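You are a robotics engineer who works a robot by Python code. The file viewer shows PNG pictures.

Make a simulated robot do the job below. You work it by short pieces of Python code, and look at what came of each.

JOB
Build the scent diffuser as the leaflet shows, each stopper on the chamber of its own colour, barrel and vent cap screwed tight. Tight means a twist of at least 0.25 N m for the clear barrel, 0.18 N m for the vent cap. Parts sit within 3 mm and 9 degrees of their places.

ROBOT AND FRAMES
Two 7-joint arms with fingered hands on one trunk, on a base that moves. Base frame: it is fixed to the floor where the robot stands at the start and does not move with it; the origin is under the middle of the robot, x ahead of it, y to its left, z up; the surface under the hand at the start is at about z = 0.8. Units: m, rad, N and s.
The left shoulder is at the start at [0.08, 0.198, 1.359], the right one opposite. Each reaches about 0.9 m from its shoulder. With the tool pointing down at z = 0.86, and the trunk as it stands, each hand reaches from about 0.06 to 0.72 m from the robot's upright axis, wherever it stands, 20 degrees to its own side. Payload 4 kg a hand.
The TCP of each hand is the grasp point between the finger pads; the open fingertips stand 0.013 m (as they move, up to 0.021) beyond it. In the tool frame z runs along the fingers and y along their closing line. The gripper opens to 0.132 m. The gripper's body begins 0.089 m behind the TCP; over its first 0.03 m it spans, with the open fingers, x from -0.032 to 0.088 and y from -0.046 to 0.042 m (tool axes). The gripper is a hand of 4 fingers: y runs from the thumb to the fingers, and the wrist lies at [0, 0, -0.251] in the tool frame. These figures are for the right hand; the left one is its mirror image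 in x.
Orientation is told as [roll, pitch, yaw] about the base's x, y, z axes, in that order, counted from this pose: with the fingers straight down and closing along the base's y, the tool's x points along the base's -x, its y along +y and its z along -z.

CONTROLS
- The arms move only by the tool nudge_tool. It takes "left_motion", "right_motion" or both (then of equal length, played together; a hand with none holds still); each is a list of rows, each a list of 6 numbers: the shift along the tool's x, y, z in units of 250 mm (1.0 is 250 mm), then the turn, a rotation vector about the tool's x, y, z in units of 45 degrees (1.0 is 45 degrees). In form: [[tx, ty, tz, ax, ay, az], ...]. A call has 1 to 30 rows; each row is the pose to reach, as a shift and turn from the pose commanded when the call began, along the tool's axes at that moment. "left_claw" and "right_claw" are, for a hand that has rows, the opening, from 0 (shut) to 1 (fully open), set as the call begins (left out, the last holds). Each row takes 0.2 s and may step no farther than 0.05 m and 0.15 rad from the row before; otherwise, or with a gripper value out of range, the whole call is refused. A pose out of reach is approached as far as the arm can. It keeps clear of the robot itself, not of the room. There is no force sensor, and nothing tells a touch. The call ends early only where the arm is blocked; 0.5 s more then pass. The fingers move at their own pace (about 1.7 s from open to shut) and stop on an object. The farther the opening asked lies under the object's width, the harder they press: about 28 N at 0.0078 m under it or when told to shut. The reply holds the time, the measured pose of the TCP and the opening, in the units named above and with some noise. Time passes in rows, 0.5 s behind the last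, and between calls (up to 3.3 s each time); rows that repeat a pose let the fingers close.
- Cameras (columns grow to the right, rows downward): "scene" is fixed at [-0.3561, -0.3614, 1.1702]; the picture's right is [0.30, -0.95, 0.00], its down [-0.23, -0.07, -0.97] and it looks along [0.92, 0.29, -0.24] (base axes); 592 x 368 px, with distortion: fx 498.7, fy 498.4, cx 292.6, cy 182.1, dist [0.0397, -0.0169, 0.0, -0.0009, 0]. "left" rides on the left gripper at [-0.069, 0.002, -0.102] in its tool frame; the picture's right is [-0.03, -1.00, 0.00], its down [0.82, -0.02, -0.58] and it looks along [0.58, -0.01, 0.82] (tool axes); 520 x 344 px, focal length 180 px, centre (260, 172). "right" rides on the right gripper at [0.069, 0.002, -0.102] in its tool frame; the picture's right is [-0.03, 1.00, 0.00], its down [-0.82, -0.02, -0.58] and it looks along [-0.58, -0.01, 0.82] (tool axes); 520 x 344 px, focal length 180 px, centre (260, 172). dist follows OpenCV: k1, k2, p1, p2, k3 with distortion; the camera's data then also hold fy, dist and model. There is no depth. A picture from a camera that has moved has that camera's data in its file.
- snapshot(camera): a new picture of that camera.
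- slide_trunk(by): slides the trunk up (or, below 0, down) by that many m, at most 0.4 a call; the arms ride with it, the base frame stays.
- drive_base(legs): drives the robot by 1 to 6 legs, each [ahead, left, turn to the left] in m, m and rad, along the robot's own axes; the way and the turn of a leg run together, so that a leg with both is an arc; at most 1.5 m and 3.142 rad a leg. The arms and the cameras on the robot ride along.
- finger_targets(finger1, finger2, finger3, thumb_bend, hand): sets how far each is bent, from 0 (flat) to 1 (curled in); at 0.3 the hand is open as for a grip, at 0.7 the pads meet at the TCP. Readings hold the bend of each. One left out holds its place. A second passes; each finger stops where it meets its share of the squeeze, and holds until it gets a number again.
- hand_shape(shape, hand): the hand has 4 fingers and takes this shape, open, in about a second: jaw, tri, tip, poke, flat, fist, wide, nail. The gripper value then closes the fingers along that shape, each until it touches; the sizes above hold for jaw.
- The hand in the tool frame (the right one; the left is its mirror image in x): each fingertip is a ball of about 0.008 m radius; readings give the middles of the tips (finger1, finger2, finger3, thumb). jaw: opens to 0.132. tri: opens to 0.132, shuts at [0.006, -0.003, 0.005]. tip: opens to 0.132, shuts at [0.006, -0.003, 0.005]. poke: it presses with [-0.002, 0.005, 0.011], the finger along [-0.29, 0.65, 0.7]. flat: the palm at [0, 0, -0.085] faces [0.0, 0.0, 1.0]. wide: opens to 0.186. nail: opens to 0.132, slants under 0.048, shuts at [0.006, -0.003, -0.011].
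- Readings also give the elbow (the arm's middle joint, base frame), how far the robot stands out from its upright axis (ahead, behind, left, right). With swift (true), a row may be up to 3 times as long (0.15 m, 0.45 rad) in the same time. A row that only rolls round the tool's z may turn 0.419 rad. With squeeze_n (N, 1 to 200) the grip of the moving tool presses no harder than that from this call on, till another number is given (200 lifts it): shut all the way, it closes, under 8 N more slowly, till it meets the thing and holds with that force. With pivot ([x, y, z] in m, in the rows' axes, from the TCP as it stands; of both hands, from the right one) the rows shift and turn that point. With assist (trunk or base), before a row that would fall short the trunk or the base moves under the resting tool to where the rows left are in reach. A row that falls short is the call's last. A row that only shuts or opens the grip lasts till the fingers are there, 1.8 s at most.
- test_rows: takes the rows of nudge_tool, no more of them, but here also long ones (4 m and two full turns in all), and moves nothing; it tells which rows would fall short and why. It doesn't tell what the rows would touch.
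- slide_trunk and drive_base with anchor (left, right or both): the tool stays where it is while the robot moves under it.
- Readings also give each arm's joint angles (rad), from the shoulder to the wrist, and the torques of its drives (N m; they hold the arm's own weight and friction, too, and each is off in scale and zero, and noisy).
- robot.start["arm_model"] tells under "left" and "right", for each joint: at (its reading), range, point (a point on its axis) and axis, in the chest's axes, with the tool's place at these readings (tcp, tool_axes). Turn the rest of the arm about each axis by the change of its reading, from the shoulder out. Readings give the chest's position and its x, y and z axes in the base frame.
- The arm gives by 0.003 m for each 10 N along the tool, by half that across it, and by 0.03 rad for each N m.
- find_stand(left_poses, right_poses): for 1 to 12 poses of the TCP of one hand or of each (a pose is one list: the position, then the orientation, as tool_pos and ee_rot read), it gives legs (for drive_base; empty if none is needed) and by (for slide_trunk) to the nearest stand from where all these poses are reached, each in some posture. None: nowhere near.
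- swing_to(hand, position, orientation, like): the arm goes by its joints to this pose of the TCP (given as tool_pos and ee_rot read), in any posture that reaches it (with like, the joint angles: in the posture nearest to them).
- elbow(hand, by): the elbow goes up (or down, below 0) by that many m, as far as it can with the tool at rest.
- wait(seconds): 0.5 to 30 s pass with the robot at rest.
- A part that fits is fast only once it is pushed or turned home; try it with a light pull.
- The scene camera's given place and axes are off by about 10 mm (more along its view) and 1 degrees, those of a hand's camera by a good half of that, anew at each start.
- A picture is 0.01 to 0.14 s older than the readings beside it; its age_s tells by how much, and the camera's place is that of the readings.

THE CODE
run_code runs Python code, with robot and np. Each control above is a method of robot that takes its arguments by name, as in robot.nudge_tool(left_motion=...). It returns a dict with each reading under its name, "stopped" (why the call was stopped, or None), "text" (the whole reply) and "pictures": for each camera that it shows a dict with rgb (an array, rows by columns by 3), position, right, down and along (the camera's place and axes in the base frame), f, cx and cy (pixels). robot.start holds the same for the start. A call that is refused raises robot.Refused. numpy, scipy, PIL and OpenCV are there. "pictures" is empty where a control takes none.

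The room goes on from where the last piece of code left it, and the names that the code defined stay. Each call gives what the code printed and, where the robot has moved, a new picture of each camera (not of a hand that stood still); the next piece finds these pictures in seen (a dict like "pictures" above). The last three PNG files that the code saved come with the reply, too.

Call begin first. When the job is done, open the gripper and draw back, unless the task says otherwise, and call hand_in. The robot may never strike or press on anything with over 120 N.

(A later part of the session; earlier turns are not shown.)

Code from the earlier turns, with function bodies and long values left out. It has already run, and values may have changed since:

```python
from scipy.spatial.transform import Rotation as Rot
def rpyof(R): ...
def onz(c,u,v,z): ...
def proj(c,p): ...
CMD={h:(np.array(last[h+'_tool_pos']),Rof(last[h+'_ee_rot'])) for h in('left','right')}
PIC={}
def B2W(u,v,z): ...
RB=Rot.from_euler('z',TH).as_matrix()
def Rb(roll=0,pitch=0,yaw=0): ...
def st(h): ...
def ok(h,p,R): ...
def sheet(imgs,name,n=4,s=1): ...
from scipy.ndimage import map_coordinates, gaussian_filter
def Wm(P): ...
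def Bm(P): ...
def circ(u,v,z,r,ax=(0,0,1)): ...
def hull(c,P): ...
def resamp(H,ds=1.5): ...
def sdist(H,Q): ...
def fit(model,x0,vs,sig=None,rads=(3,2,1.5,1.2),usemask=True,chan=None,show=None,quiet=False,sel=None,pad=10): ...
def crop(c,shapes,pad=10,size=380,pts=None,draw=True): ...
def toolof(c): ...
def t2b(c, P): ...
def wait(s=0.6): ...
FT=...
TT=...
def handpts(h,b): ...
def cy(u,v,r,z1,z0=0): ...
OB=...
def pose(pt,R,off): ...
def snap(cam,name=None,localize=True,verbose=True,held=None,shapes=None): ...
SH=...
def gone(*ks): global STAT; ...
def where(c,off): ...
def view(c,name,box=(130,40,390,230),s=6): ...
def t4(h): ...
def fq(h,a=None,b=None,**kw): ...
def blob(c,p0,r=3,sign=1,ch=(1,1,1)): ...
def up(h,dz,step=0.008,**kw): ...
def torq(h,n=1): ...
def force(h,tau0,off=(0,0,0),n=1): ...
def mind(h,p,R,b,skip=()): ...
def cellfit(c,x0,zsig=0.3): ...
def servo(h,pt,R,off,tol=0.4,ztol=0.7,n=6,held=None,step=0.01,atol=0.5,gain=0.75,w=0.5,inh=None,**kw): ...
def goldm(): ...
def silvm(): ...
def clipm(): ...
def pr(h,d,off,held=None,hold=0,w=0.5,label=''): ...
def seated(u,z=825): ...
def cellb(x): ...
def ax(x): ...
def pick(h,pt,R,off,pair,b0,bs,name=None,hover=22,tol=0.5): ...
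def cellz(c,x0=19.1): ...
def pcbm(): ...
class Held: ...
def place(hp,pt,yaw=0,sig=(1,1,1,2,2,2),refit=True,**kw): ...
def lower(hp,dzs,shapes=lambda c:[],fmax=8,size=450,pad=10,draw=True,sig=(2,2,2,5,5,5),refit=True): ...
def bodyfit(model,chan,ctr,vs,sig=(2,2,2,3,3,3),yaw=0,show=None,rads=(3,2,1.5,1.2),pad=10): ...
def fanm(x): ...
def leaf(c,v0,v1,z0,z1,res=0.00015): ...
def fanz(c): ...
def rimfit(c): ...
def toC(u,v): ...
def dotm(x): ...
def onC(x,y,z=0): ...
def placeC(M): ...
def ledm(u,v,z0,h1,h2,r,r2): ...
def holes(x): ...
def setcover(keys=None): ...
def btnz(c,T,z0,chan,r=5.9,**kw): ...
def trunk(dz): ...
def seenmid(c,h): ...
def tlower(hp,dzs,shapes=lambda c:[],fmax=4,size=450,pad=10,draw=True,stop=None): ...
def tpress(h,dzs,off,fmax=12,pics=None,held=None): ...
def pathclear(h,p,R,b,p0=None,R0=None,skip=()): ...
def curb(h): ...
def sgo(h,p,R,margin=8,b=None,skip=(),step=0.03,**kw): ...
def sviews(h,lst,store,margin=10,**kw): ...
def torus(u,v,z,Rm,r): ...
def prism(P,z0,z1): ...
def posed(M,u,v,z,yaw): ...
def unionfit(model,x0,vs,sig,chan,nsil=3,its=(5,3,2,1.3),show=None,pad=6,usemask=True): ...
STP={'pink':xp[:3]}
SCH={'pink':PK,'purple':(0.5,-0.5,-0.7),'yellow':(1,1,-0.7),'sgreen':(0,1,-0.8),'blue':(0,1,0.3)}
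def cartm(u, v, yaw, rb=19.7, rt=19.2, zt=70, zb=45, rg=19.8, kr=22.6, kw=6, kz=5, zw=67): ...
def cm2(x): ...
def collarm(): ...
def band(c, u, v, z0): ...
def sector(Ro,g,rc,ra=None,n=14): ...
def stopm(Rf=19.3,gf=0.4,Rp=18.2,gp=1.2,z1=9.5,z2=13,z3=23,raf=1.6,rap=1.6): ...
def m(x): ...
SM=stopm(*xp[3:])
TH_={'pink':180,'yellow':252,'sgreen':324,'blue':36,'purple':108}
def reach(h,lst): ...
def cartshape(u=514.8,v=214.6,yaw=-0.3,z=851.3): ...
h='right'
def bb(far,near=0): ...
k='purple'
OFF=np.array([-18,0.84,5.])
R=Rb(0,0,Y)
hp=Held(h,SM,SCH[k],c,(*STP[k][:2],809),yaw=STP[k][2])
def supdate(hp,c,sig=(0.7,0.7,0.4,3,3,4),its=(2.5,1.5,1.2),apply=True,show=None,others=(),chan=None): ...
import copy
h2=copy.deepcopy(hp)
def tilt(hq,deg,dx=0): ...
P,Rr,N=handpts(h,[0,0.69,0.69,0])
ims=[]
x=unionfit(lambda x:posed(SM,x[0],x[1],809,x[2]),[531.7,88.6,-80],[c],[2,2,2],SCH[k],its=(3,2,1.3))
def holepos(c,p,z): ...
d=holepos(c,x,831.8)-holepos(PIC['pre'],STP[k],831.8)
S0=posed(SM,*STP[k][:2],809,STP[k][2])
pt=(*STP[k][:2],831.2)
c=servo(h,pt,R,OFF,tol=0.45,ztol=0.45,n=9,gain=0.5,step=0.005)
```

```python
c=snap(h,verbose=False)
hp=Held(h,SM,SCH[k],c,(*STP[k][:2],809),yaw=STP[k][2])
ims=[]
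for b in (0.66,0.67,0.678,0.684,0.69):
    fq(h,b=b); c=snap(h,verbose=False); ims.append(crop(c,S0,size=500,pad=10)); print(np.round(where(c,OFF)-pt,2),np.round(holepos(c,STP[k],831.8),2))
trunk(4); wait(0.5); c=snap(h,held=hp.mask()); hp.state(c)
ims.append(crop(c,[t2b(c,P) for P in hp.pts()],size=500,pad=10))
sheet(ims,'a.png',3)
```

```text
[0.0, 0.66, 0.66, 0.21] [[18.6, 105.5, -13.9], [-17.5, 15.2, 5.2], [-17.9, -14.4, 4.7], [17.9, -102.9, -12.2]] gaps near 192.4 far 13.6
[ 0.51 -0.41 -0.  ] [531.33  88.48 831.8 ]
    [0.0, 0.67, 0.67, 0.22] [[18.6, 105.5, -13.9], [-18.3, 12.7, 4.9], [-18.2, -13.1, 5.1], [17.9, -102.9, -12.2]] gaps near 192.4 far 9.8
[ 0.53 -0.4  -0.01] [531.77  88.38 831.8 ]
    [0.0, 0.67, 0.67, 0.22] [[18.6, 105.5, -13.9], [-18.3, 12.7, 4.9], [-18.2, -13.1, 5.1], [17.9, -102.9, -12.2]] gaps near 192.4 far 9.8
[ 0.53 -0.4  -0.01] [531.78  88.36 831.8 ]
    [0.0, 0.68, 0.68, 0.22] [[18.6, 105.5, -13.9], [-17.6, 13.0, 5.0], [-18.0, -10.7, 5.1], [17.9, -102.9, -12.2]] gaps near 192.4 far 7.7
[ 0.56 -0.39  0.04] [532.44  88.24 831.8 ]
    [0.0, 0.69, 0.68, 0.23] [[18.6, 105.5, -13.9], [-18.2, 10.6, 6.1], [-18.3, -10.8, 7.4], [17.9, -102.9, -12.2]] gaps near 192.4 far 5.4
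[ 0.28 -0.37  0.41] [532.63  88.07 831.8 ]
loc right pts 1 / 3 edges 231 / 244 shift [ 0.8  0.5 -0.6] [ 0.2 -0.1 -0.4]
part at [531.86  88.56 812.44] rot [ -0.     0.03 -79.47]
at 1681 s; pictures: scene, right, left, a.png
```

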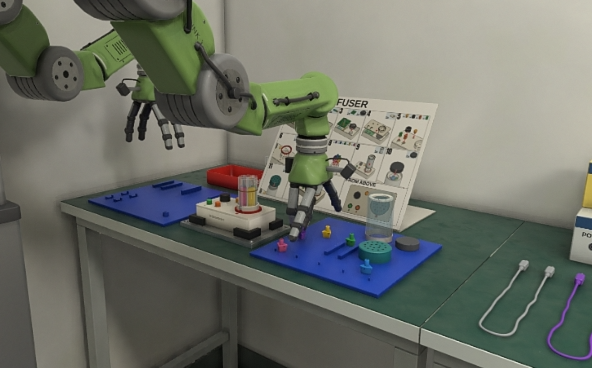

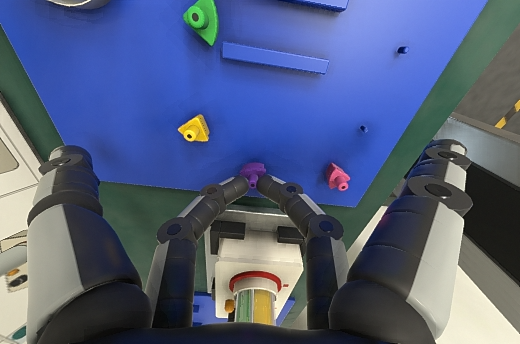

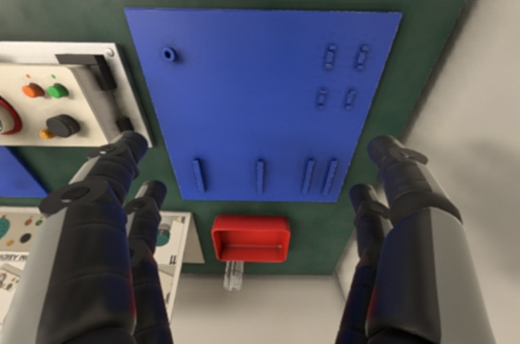

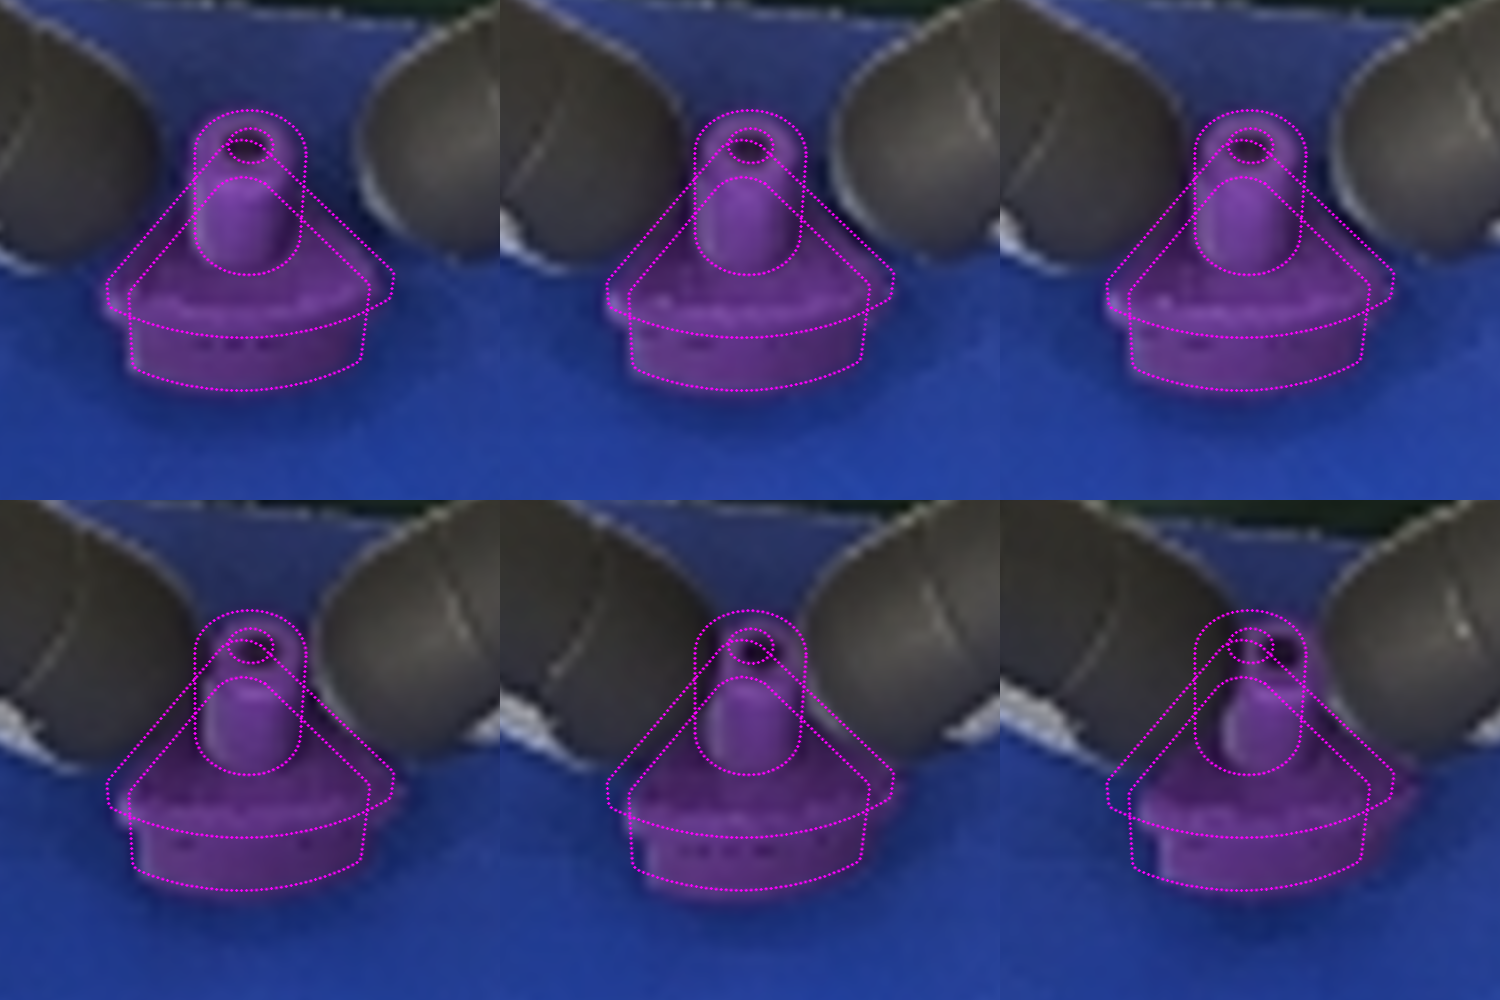

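```python
ims=[]
for i in range(4):
    wait(0.7); c=snap(h,verbose=False,held=hp.mask()); t4(h); print(np.round(holepos(c,[533.5,88.3],835.3),2)); ims.append(crop(c,[t2b(c,P) for P in hp.pts()],size=400,pad=10,draw=False))
sheet(ims,'b.png',4)
h2=copy.deepcopy(hp); h2.o=h2.o+[0.3,2.0,0]
x=supdate(h2,c,sig=(0.7,1,0.4,5,5,8),its=(3,2.5,1.5,1.2),show='a.png'); h2.state(c); print(h2.o, hp.o)
```

```text
[0.0, 0.69, 0.68, 0.23] [[18.6, 105.5, -13.9], [-18.6, 8.4, 4.6], [-18.6, -11.6, 5.1], [17.9, -102.9, -12.2]] gaps near 192.4 far 4.0
[534.15  87.89 835.3 ]
    [0.0, 0.69, 0.68, 0.23] [[18.6, 105.5, -13.9], [-18.6, 8.4, 4.6], [-18.6, -11.6, 5.1], [17.9, -102.9, -12.2]] gaps near 192.4 far 4.0
[534.13  87.91 835.3 ]
    [0.0, 0.69, 0.68, 0.23] [[18.6, 105.5, -13.9], [-18.6, 8.4, 4.6], [-18.6, -11.6, 5.1], [17.9, -102.9, -12.2]] gaps near 192.4 far 4.0
[534.13  87.9  835.3 ]
    [0.0, 0.69, 0.68, 0.23] [[18.6, 105.5, -13.9], [-18.6, 8.4, 4.6], [-18.6, -11.6, 5.1], [17.9, -102.9, -12.2]] gaps near 192.4 far 4.0
[534.12  87.87 835.3 ]
fit [  1.69   1.63  -0.22   4.14  -4.83 -12.28] n 22 med 0.28
part at [531.87  86.54 812.2 ] rot [  4.62  -4.32 -91.94]
[-16.5151   1.6208  27.4516] [-18.4805   1.2825  27.2268]
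at 1684 s; pictures: scene, b.png, a.png
```

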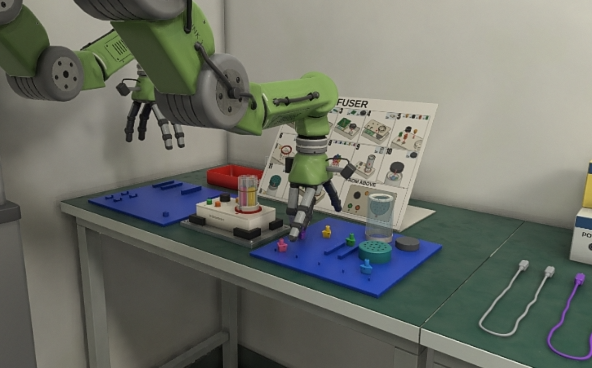

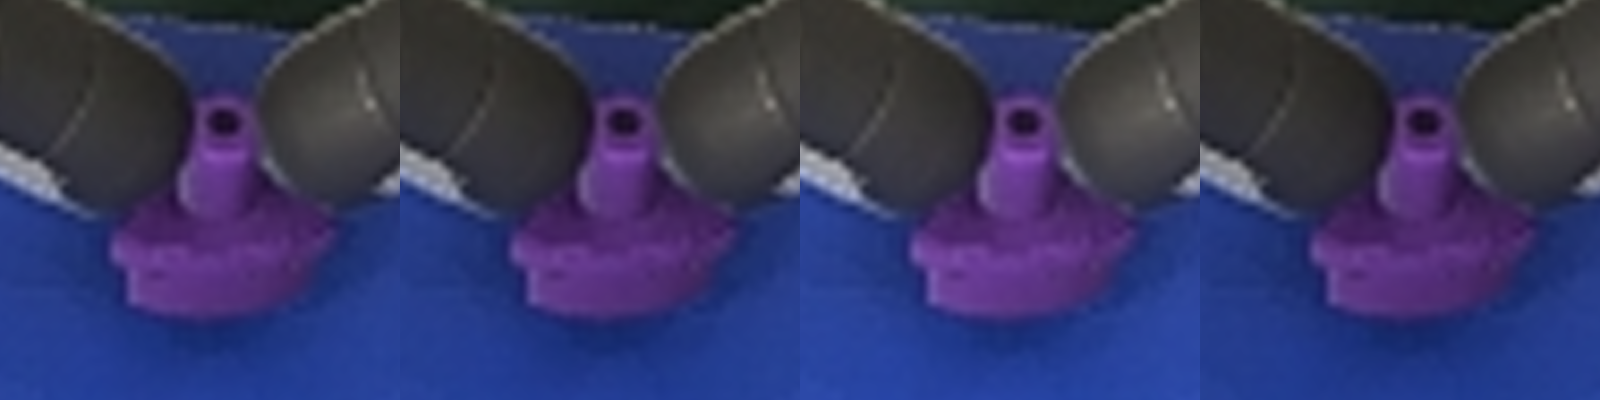

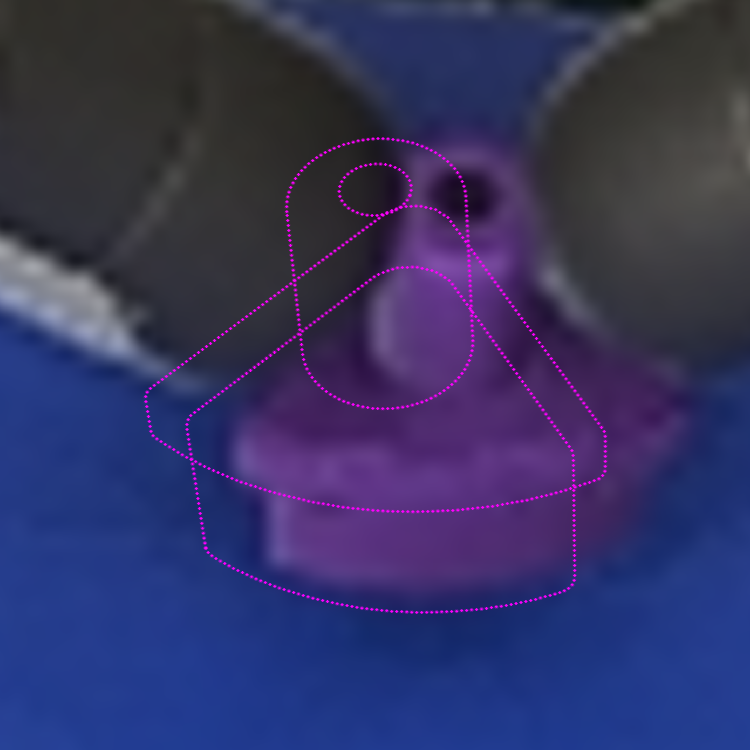

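```python
OB.pop('purple',None); OB.pop('purplek',None)
trunk(-4) if False else None
up(h,30,step=0.006); up(h,90,step=0.02)
trunk(-4)
r=sgo(h,B2W(0.53,0.09,0.975),Rb(0,0,0),margin=25,step=0.02,astep=0.08)
WALLP=(B2W(0.60,0.12,1.07),Rb(0,-55,0))
print(ok(h,*WALLP))
r=sgo(h,*WALLP,margin=25,step=0.02,astep=0.08); st(h); wait(0.6); t4(h)
c=snap(h,localize=False)
h2=copy.deepcopy(hp); h2.o=h2.o+[0.3,-2.0,0]
sheet([crop(c,[t2b(c,P) for P in h2.pts()],size=750,pad=8,draw=d) for d in (False,True)],'a.png',2)
```

```text
True
right uvz [0.6016 0.1193 1.0703] rpy [ -0.1 -54.9   0.1] w 0.1923 err mm [ 1.6 -0.7  0.3] deg [-0.1  0.1  0.1] q [-0.39 -0.34  0.34  2.12  2.4   1.44  1.5 ]
    [0.0, 0.7, 0.68, 0.23] [[18.6, 105.5, -13.9], [-18.6, 8.4, 4.6], [-18.6, -11.6, 5.1], [17.9, -102.9, -12.2]] gaps near 192.4 far 4.0
at 1696 s; pictures: scene, right, left, a.png
```

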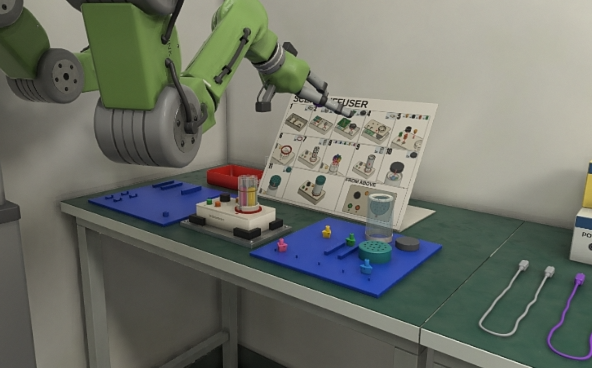

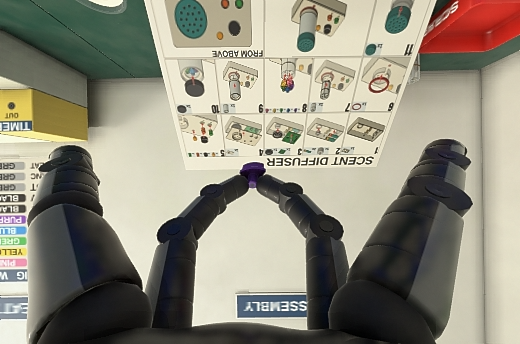

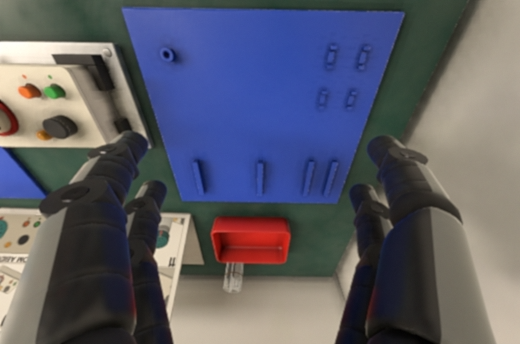

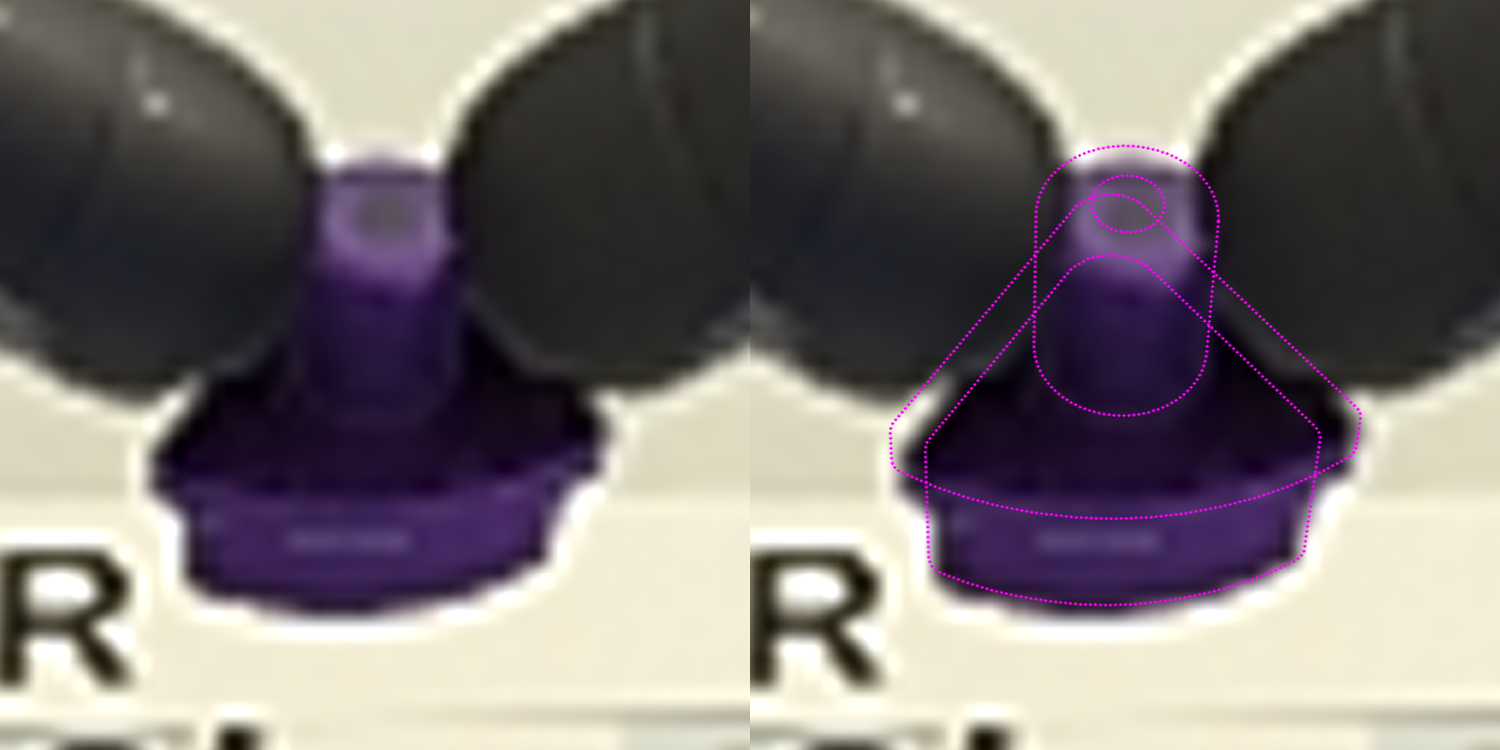

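```python
WALLP=(B2W(0.60,0.12,1.085),Rb(0,-62,0))
r=sgo(h,*WALLP,margin=25,step=0.02,astep=0.08); wait(0.6)
def wallfit(hp,c,sig=(0.8,1.5,0.5,5,5,8),its=(3,2,1.5,1.2),apply=True,show='a.png',chan=(-1,-1,-1),bg=lambda I:I.mean(1)>150,M=None):
    mod=lambda x:[t2b(c,P) for P in hp.pts(x)]
    x=np.zeros(6); I=c['rgb'].astype(float); used={}
    for rad in its:
        cur=mod(x); HH=[hull(c,P) for P in cur]
        def sel(v,kk,q):
            g=np.ones(len(q),bool)
            if kk<3:
                for j,H in enumerate(HH[:3]):
                    if j!=kk: g&=sdist(H,q)>0.5
                p,n=resamp(HH[kk],0.3); i=np.argmin(((q[:,None]-p[None])**2).sum(2),1); o=q+2.0*n[i]
                g&=bg(np.stack([map_coordinates(I[...,j],[o[:,1],o[:,0]],order=1) for j in range(3)],1))
            used[kk]=q[g]
            return g
        x=fit(mod,x,[c],sig=sig,chan=[chan,chan,chan,(-1,-1,-1)],rads=(rad,rad),sel=sel,quiet=rad!=its[-1],usemask=False)
    if show:
        im=crop(c,mod(x),size=750,pad=6); sheet([im],show,1)
    if apply: hp.o=hp.o+hp.R@x[:3]; hp.R=hp.R@Rot.from_rotvec(np.radians(x[3:])).as_matrix()
    return x
def inh(hp):
    # knob top in tool frame and orientation relative to an upright tool
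    top_=hp.o+hp.R@[0,0,22.8]; Ru=RB.T@Rb(0,0,0)@hp.R
    print('foot',np.round(hp.o,2),'knob top',np.round(top_,2),'rot(level tool)',np.round(np.degrees(Rot.from_matrix(Ru).as_euler('zyx')[::-1]),2))
inh(hp)
for i in range(2):
    c=snap(h,localize=False); h3=copy.deepcopy(h2); wallfit(h3,c); inh(h3)
```

```text
foot [-18.48   1.28  27.23] knob top [-18.48   1.26   4.43] rot(level tool) [   0.06   -0.01 -179.  ]
fit [ 0.7  -0.43 -0.25 -2.63 -0.65  4.61] n 42 med 0.21
foot [-17.48  -0.3   27.48] knob top [-17.79  -1.36   4.71] rot(level tool) [   2.65    0.79 -174.4 ]
fit [ 0.66 -0.43 -0.29 -2.62 -0.45  4.62] n 42 med 0.19
foot [-17.51  -0.3   27.52] knob top [-17.75  -1.36   4.74] rot(level tool) [   2.65    0.59 -174.4 ]
at 1698 s; pictures: scene, right, a.png
```

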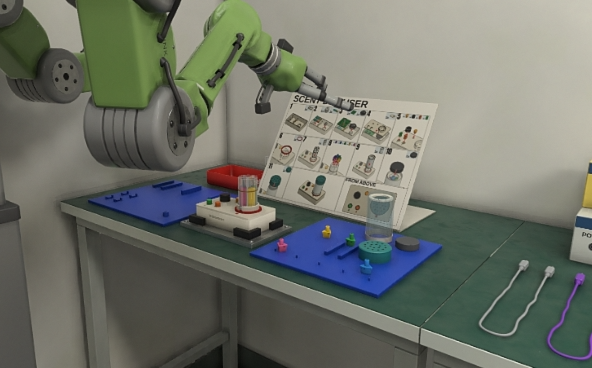

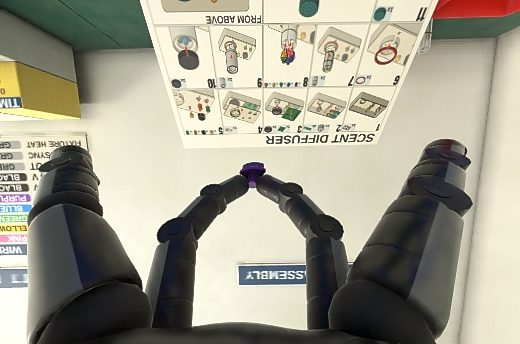

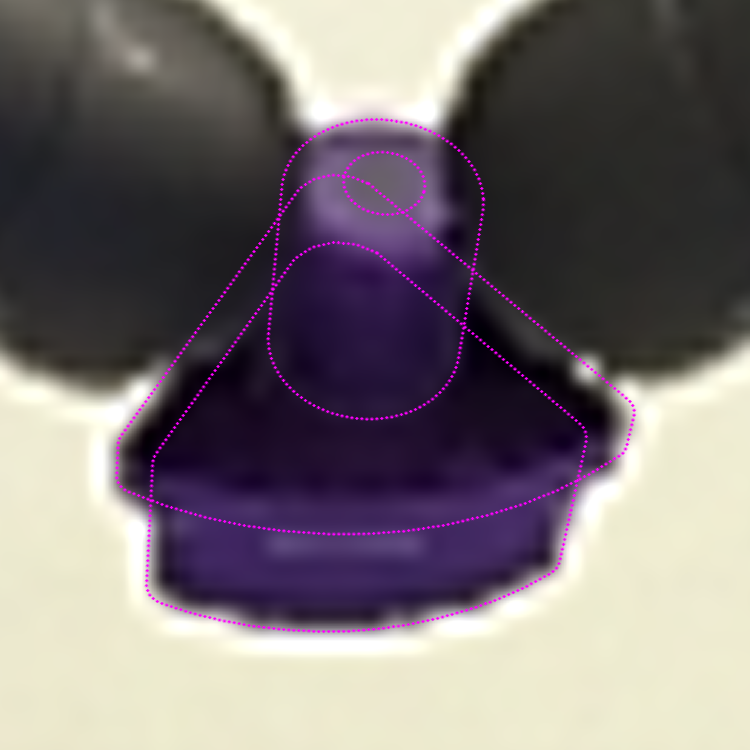

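```python
hp=h3
CT=np.array([514.8,214.6,-0.3]); ZM=921.5
def chamber(k,ct=None):
    ct=CT if ct is None else ct; a=np.radians(TH_[k]+ct[2]); return ct[0]+11.5*np.cos(a),ct[1]+11.5*np.sin(a),TH_[k]+ct[2]
def mouth(ct=None):
    ct=CT if ct is None else ct
    S=[circ(ct[0],ct[1],ZM,19.6)]
    for a in np.radians(72*np.arange(5)+ct[2]):
        e=np.array([np.cos(a),np.sin(a),0]); n=np.array([-e[1],e[0],0]); o=np.array([ct[0],ct[1],ZM])
        S.append(np.array([o+n*0.01,o-n*0.01,o+19.6*e+n*0.01,o+19.6*e-n*0.01]))
    for kk in TH_: S.append(circ(*chamber(kk,ct)[:2],ZM-3.3,1.3))
    return S
OB['cart']=cy(514.8,214.6,20,921.5)
u,v,yw=chamber(k); Rp=hp.toolR(yw); print(np.round(np.degrees(rpyof(RB.T@Rp)),1) if False else '')
r=sgo(h,B2W(0.53,0.17,0.99),Rb(0,0,0),margin=25,step=0.02,astep=0.08)
p,_=pose((u,v,ZM+35),Rp,hp.o); print(reach(h,[(p,Rp),pose((u,v,ZM-10),Rp,hp.o)]), mind(h,*pose((u,v,ZM-9.7),Rp,hp.o),curb(h)))
r=sgo(h,p,Rp,margin=25,step=0.02,astep=0.08); st(h)
c=servo(h,(u,v,ZM+8),Rp,hp.o,held=hp.mask(),tol=0.6,ztol=1,n=4,gain=0.6); hp.state(c); t4(h)
c=snap(h,held=hp.mask())
sheet([crop(c,[t2b(c,P) for P in hp.pts()]+mouth(),size=750,pad=6,draw=d) for d in (False,True)],'a.png',2)
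```

```text
every row is in reach
right fingertips at the last pose, as now bent (base frame): [[0.667, 0.07, 0.947], [0.566, 0.046, 0.933], [0.546, 0.048, 0.934], [0.461, 0.095, 0.955]] (2.1, 'cart', 'f2nail')
right uvz [0.5097 0.243  0.983 ] rpy [ -2.9  -0.6 -77.8] w 0.1923 err mm [ 0.5 -0.3 -0.8] deg [-0.   0.2  0.1] q [-0.56 -0.01  0.69  1.28  2.01  2.69  2.34]
  servo err [-0.8   0.89 -0.23] [0.   0.16 0.19]
  servo err [-0.84  0.85 -0.19] [0.   0.17 0.19]
  servo err [-0.84  0.88 -0.16] [-0.    0.16  0.19]
  servo err [ 0.07 -0.14 -0.06] [-0.    0.16  0.17]
part at [511.37 225.41 929.44] rot [  0.15  -0.05 107.87]
    [0.0, 0.7, 0.68, 0.23] [[18.6, 105.5, -13.9], [-18.6, 8.4, 4.6], [-18.6, -11.6, 5.1], [17.9, -102.9, -12.2]] gaps near 192.4 far 4.0
loc right pts 25 / 30 edges 646 / 674 shift [0.5 0.1 0. ] [-0.5 -0.1  0.4]
at 1709 s; pictures: scene, right, a.png
```

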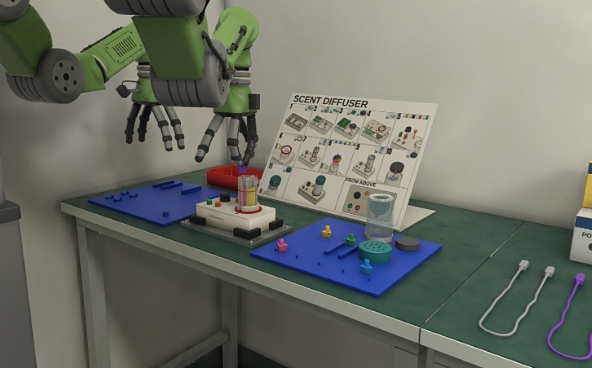

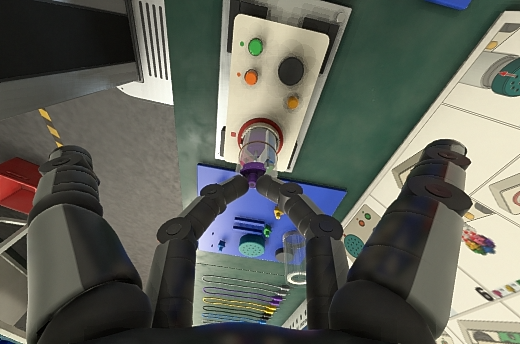

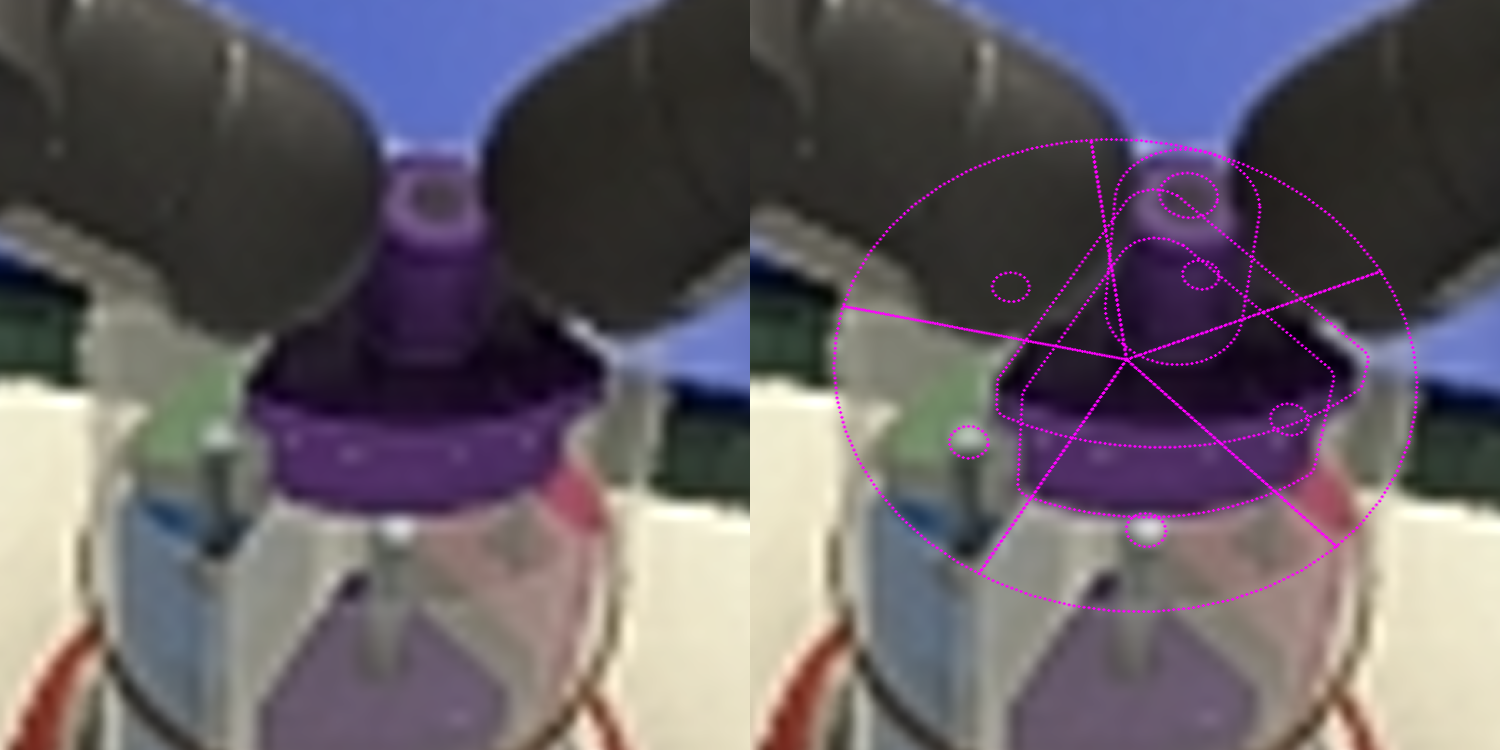

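```python
def holepx(c,hp):
    p0=proj(c,Wm(t2b(c,[hp.o+hp.R@[0,0,22.8]])[0])); return blob(c,p0,2,-1)-p0
def slower(hp,dzs,fmax=3.5,pxmax=0.8,size=400,draw=True):
    h=hp.h; tau0=torq(h,2); ims=[]; c=snap(h,verbose=False,held=hp.mask()); q0=holepx(c,hp); I0=c['rgb'].astype(float)
    for dz in dzs:
        r=trunk(-dz); wait(0.5)
        c=snap(h,verbose=False,held=hp.mask()); F=force(h,tau0,hp.o); q=holepx(c,hp)-q0
        print('dz',dz,'defl',np.round(Bm(toolof(c)[0]-CMD[h][0]),1),'F',np.round(F,1),'hole px',np.round(q,2),end=' '); hp.state(c)
        S=[t2b(c,P) for P in hp.pts()]
        ims.append(crop(c,[S[0],S[1],S[3]]+mouth()[:1]+mouth()[6:],size=size,pad=4,draw=draw))
        if np.linalg.norm(F)>fmax or r.get('stopped') or np.linalg.norm(q)>pxmax: break
    sheet(ims,'a.png',min(4,len(ims))); return c
c=slower(hp,[4,2.5,1,1,1,1,1,1])
```

```text
dz 4 defl [-0.4 -0.3 -0.2] F [ 0.6  0.3 -1.1] hole px [-0.02 -0.07] part at [510.94 225.14 925.27] rot [  0.16  -0.05 107.89]
dz 2.5 defl [-0.1 -0.  -0.6] F [-0.2 -0.4  0.1] hole px [ 0.04 -0.02] part at [511.19 225.48 922.34] rot [  0.21  -0.05 107.87]
dz 1 defl [ 0.1  0.2 -0.3] F [ 0.2  0.1 -0.4] hole px [ 0.04 -0.08] part at [511.39 225.7  921.63] rot [  0.17  -0.07 107.88]
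dz 1 defl [-0.4 -0.1  0. ] F [-0.2 -0.4  0.2] hole px [-0.01 -0.04] part at [510.87 225.42 921.  ] rot [  0.18  -0.03 107.87]
dz 1 defl [-0.2  0.2 -0. ] F [ 0.2 -0.1 -0.8] hole px [-0.01 -0.16] part at [511.07 225.68 919.97] rot [  0.16  -0.04 107.86]
dz 1 defl [-0.1  0.1 -0.5] F [-0.3 -0.6  0.5] hole px [-0.05 -0.12] part at [511.14 225.6  918.44] rot [  0.2   -0.05 107.85]
dz 1 defl [ 0.   0.3 -0.2] F [ 0.  -0.1  0.1] hole px [-0.05 -0.02] part at [511.34 225.82 917.81] rot [  0.21  -0.04 107.86]
dz 1 defl [-0.2  0.1 -0.7] F [-0.1 -0.2 -0.3] hole px [-0.04  0.  ] part at [511.09 225.56 916.31] rot [  0.17  -0.05 107.88]
at 1719 s; pictures: scene, right, left, a.png
```

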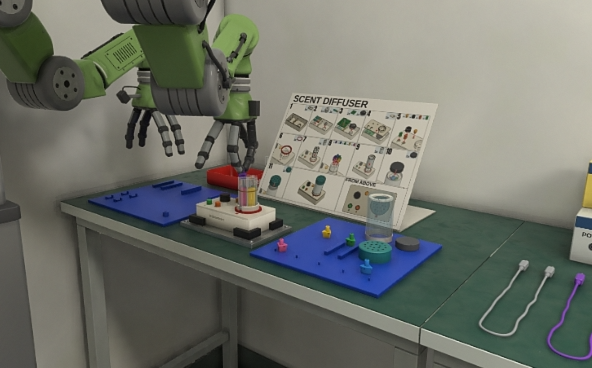

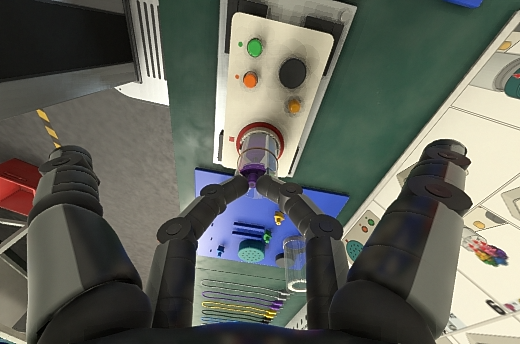

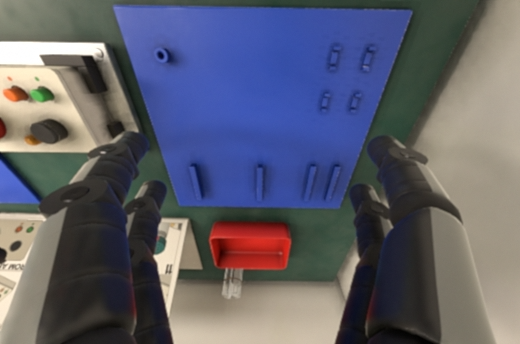

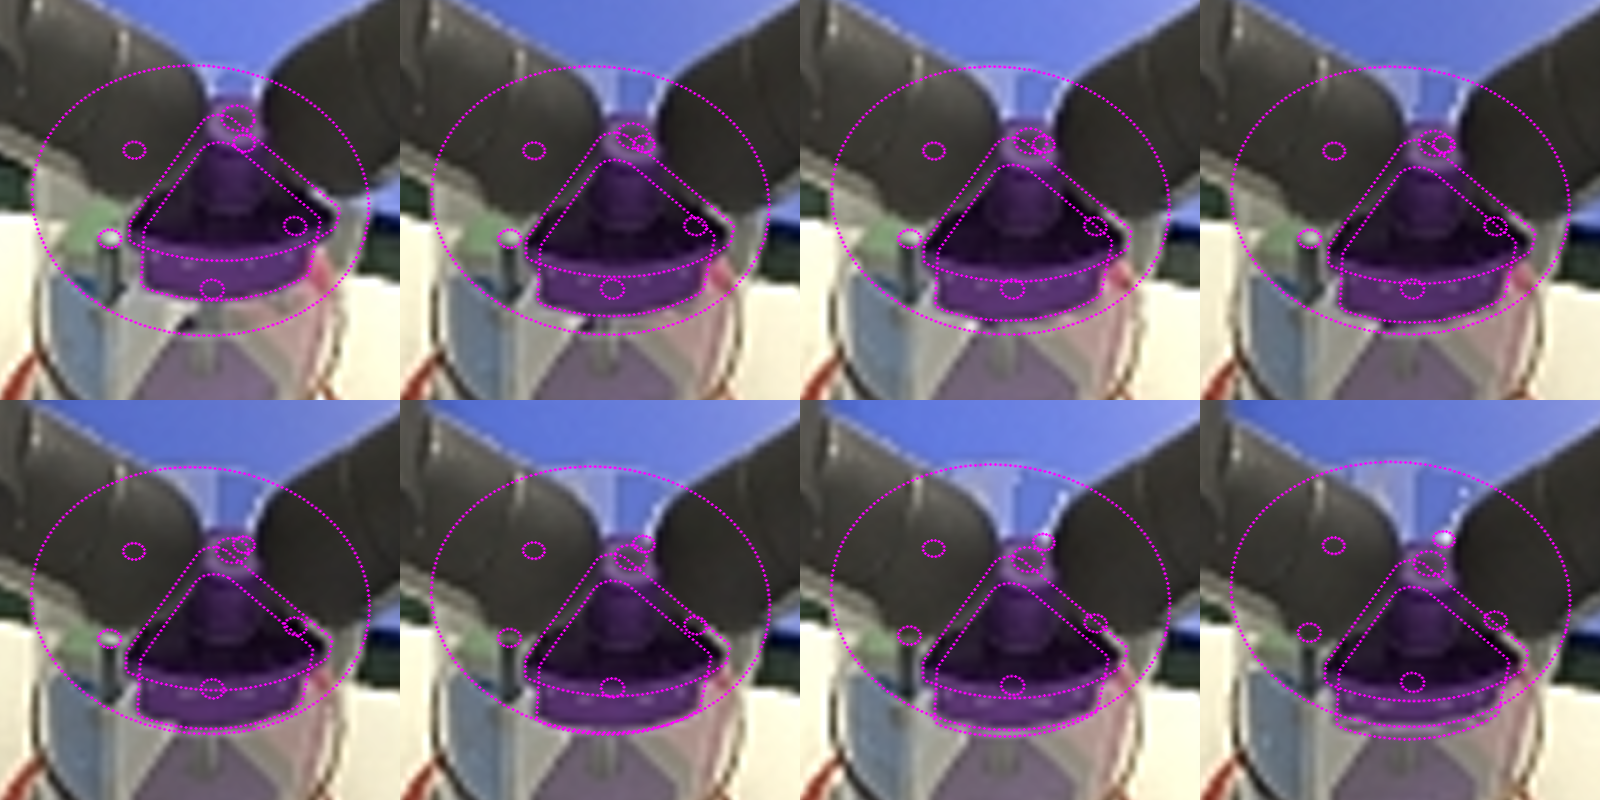

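```python
c=slower(hp,[1,1,1,1,1,1,1,1],fmax=6,pxmax=1.2)
t4(h)
```

```text
dz 1 defl [-0.1  0.2 -0.3] F [-0.1 -0.2  0.3] hole px [ 0.1  -0.19] part at [511.24 225.71 915.65] rot [  0.16  -0.06 107.87]
dz 1 defl [-0.2  0.  -0.5] F [ 0.1 -0.1 -0.4] hole px [-1.88  2.27] part at [511.09 225.51 914.52] rot [  0.19  -0.05 107.87]
    [0.0, 0.7, 0.68, 0.23] [[18.6, 105.5, -13.9], [-18.6, 8.4, 4.6], [-18.6, -11.6, 5.1], [17.9, -102.9, -12.2]] gaps near 192.4 far 4.0
at 1722 s; pictures: scene, a.png
```

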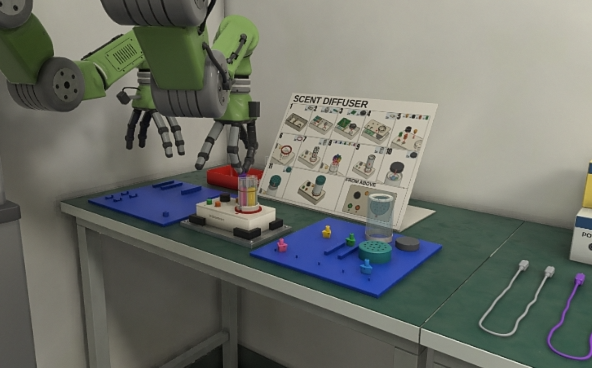

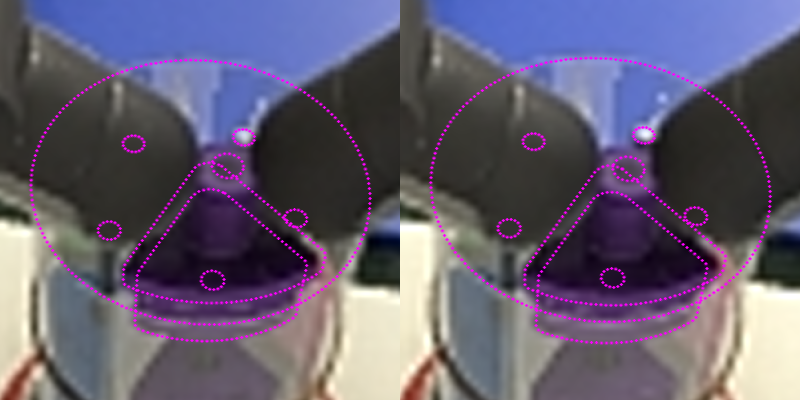

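```python
c=slower(hp,[1,1,1,1,1,1,1,1],fmax=6,pxmax=9)
wait(0.5); t4(h)
```

```text
dz 1 defl [ 0.   0.2 -0.1] F [-0.  -0.1  0.2] hole px [ 2.15 -2.49] part at [511.32 225.67 913.86] rot [  0.18  -0.07 107.87]
dz 1 defl [-0.2  0.1 -0.4] F [-0.2 -0.1  0.9] hole px [ 2.17 -2.38] part at [511.09 225.59 912.54] rot [  0.18  -0.06 107.86]
dz 1 defl [0.1 0.2 0.4] F [-0.4 -0.1  1.2] hole px [ 1.88 -2.12] part at [511.43 225.71 912.39] rot [  0.19  -0.04 107.86]
dz 1 defl [-0.9  0.1  1.4] F [-1.5  0.3  5.1] hole px [ 2.57 -2.07] part at [510.33 225.59 912.34] rot [  0.2   -0.01 107.81]
dz 1 defl [-0.   0.3  1.7] F [-0.8 -0.2  4.8] hole px [-0.19 -2.45] part at [511.23 225.72 911.68] rot [  0.19   0.03 107.77]
dz 1 defl [-0.   0.5  2.4] F [-1.5 -0.7  6.7] hole px [-0.35 -0.71] part at [511.29 225.85 911.43] rot [  0.1    0.25 107.69]
    [0.0, 0.68, 0.69, 0.23] [[18.6, 105.5, -13.9], [-18.0, 11.0, 5.8], [-17.9, -10.0, 4.2], [17.9, -102.9, -12.2]] gaps near 192.4 far 5.1
at 1730 s; pictures: scene, left, a.png
```

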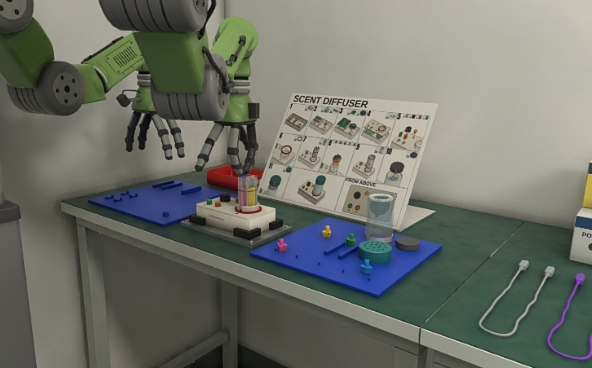

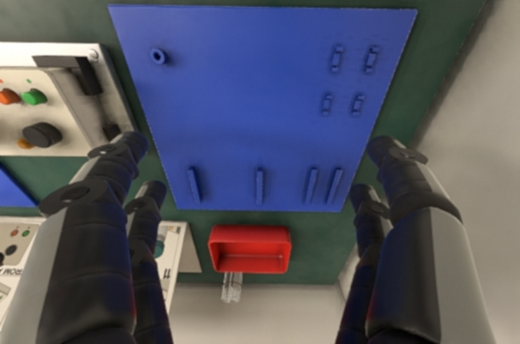

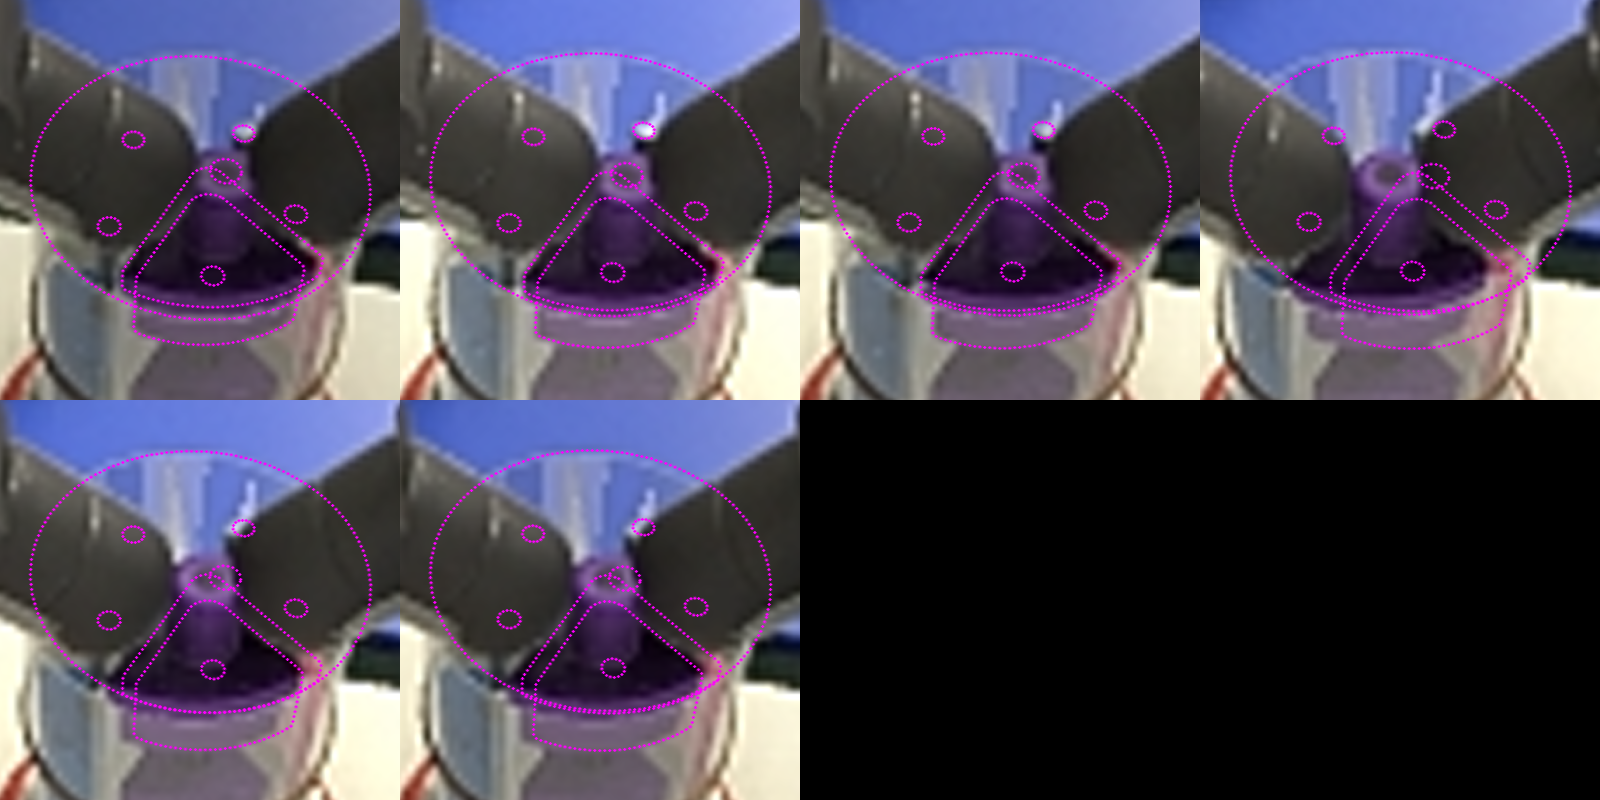

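```python
fq(h,b=0.655); trunk(25); wait(0.5)
c=snap(h); VS=[c]
def seat(k,ct=None,dz=0): u,v,yw=chamber(k,ct); return posed(SM,u,v,ZM-9.7+dz,yw)
p,R_=CMD[h]
sviews(h,[((0.505,0.215,0.995),(0,0,-40)),((0.515,0.215,0.985),(0,0,0))],VS,verbose=True)
sheet([crop(c,seat(k)+mouth()[:1]+mouth()[6:],size=500,pad=6,draw=d) for d in (False,True) for c in VS],'a.png',3)
```

```text
[0.0, 0.65, 0.65, 0.21] [[18.6, 105.5, -13.9], [-18.3, 16.4, 5.8], [-18.3, -16.0, 5.8], [17.9, -102.9, -12.2]] gaps near 192.4 far 16.4
loc right pts 17 / 29 edges 640 / 674 shift [ 0.1 -0.1  0.3] [-0.4 -0.   0.8]
loc right pts 121 / 140 edges 242 / 285 shift [ 0.5  0.1 -0.3] [-0.3  1.1 -1.3]
loc right pts 168 / 184 edges 168 / 233 shift [-1.2 -0.2 -0.2] [ 0.6 -0.3 -0.8]
at 1738 s; pictures: scene, right, left, a.png
```

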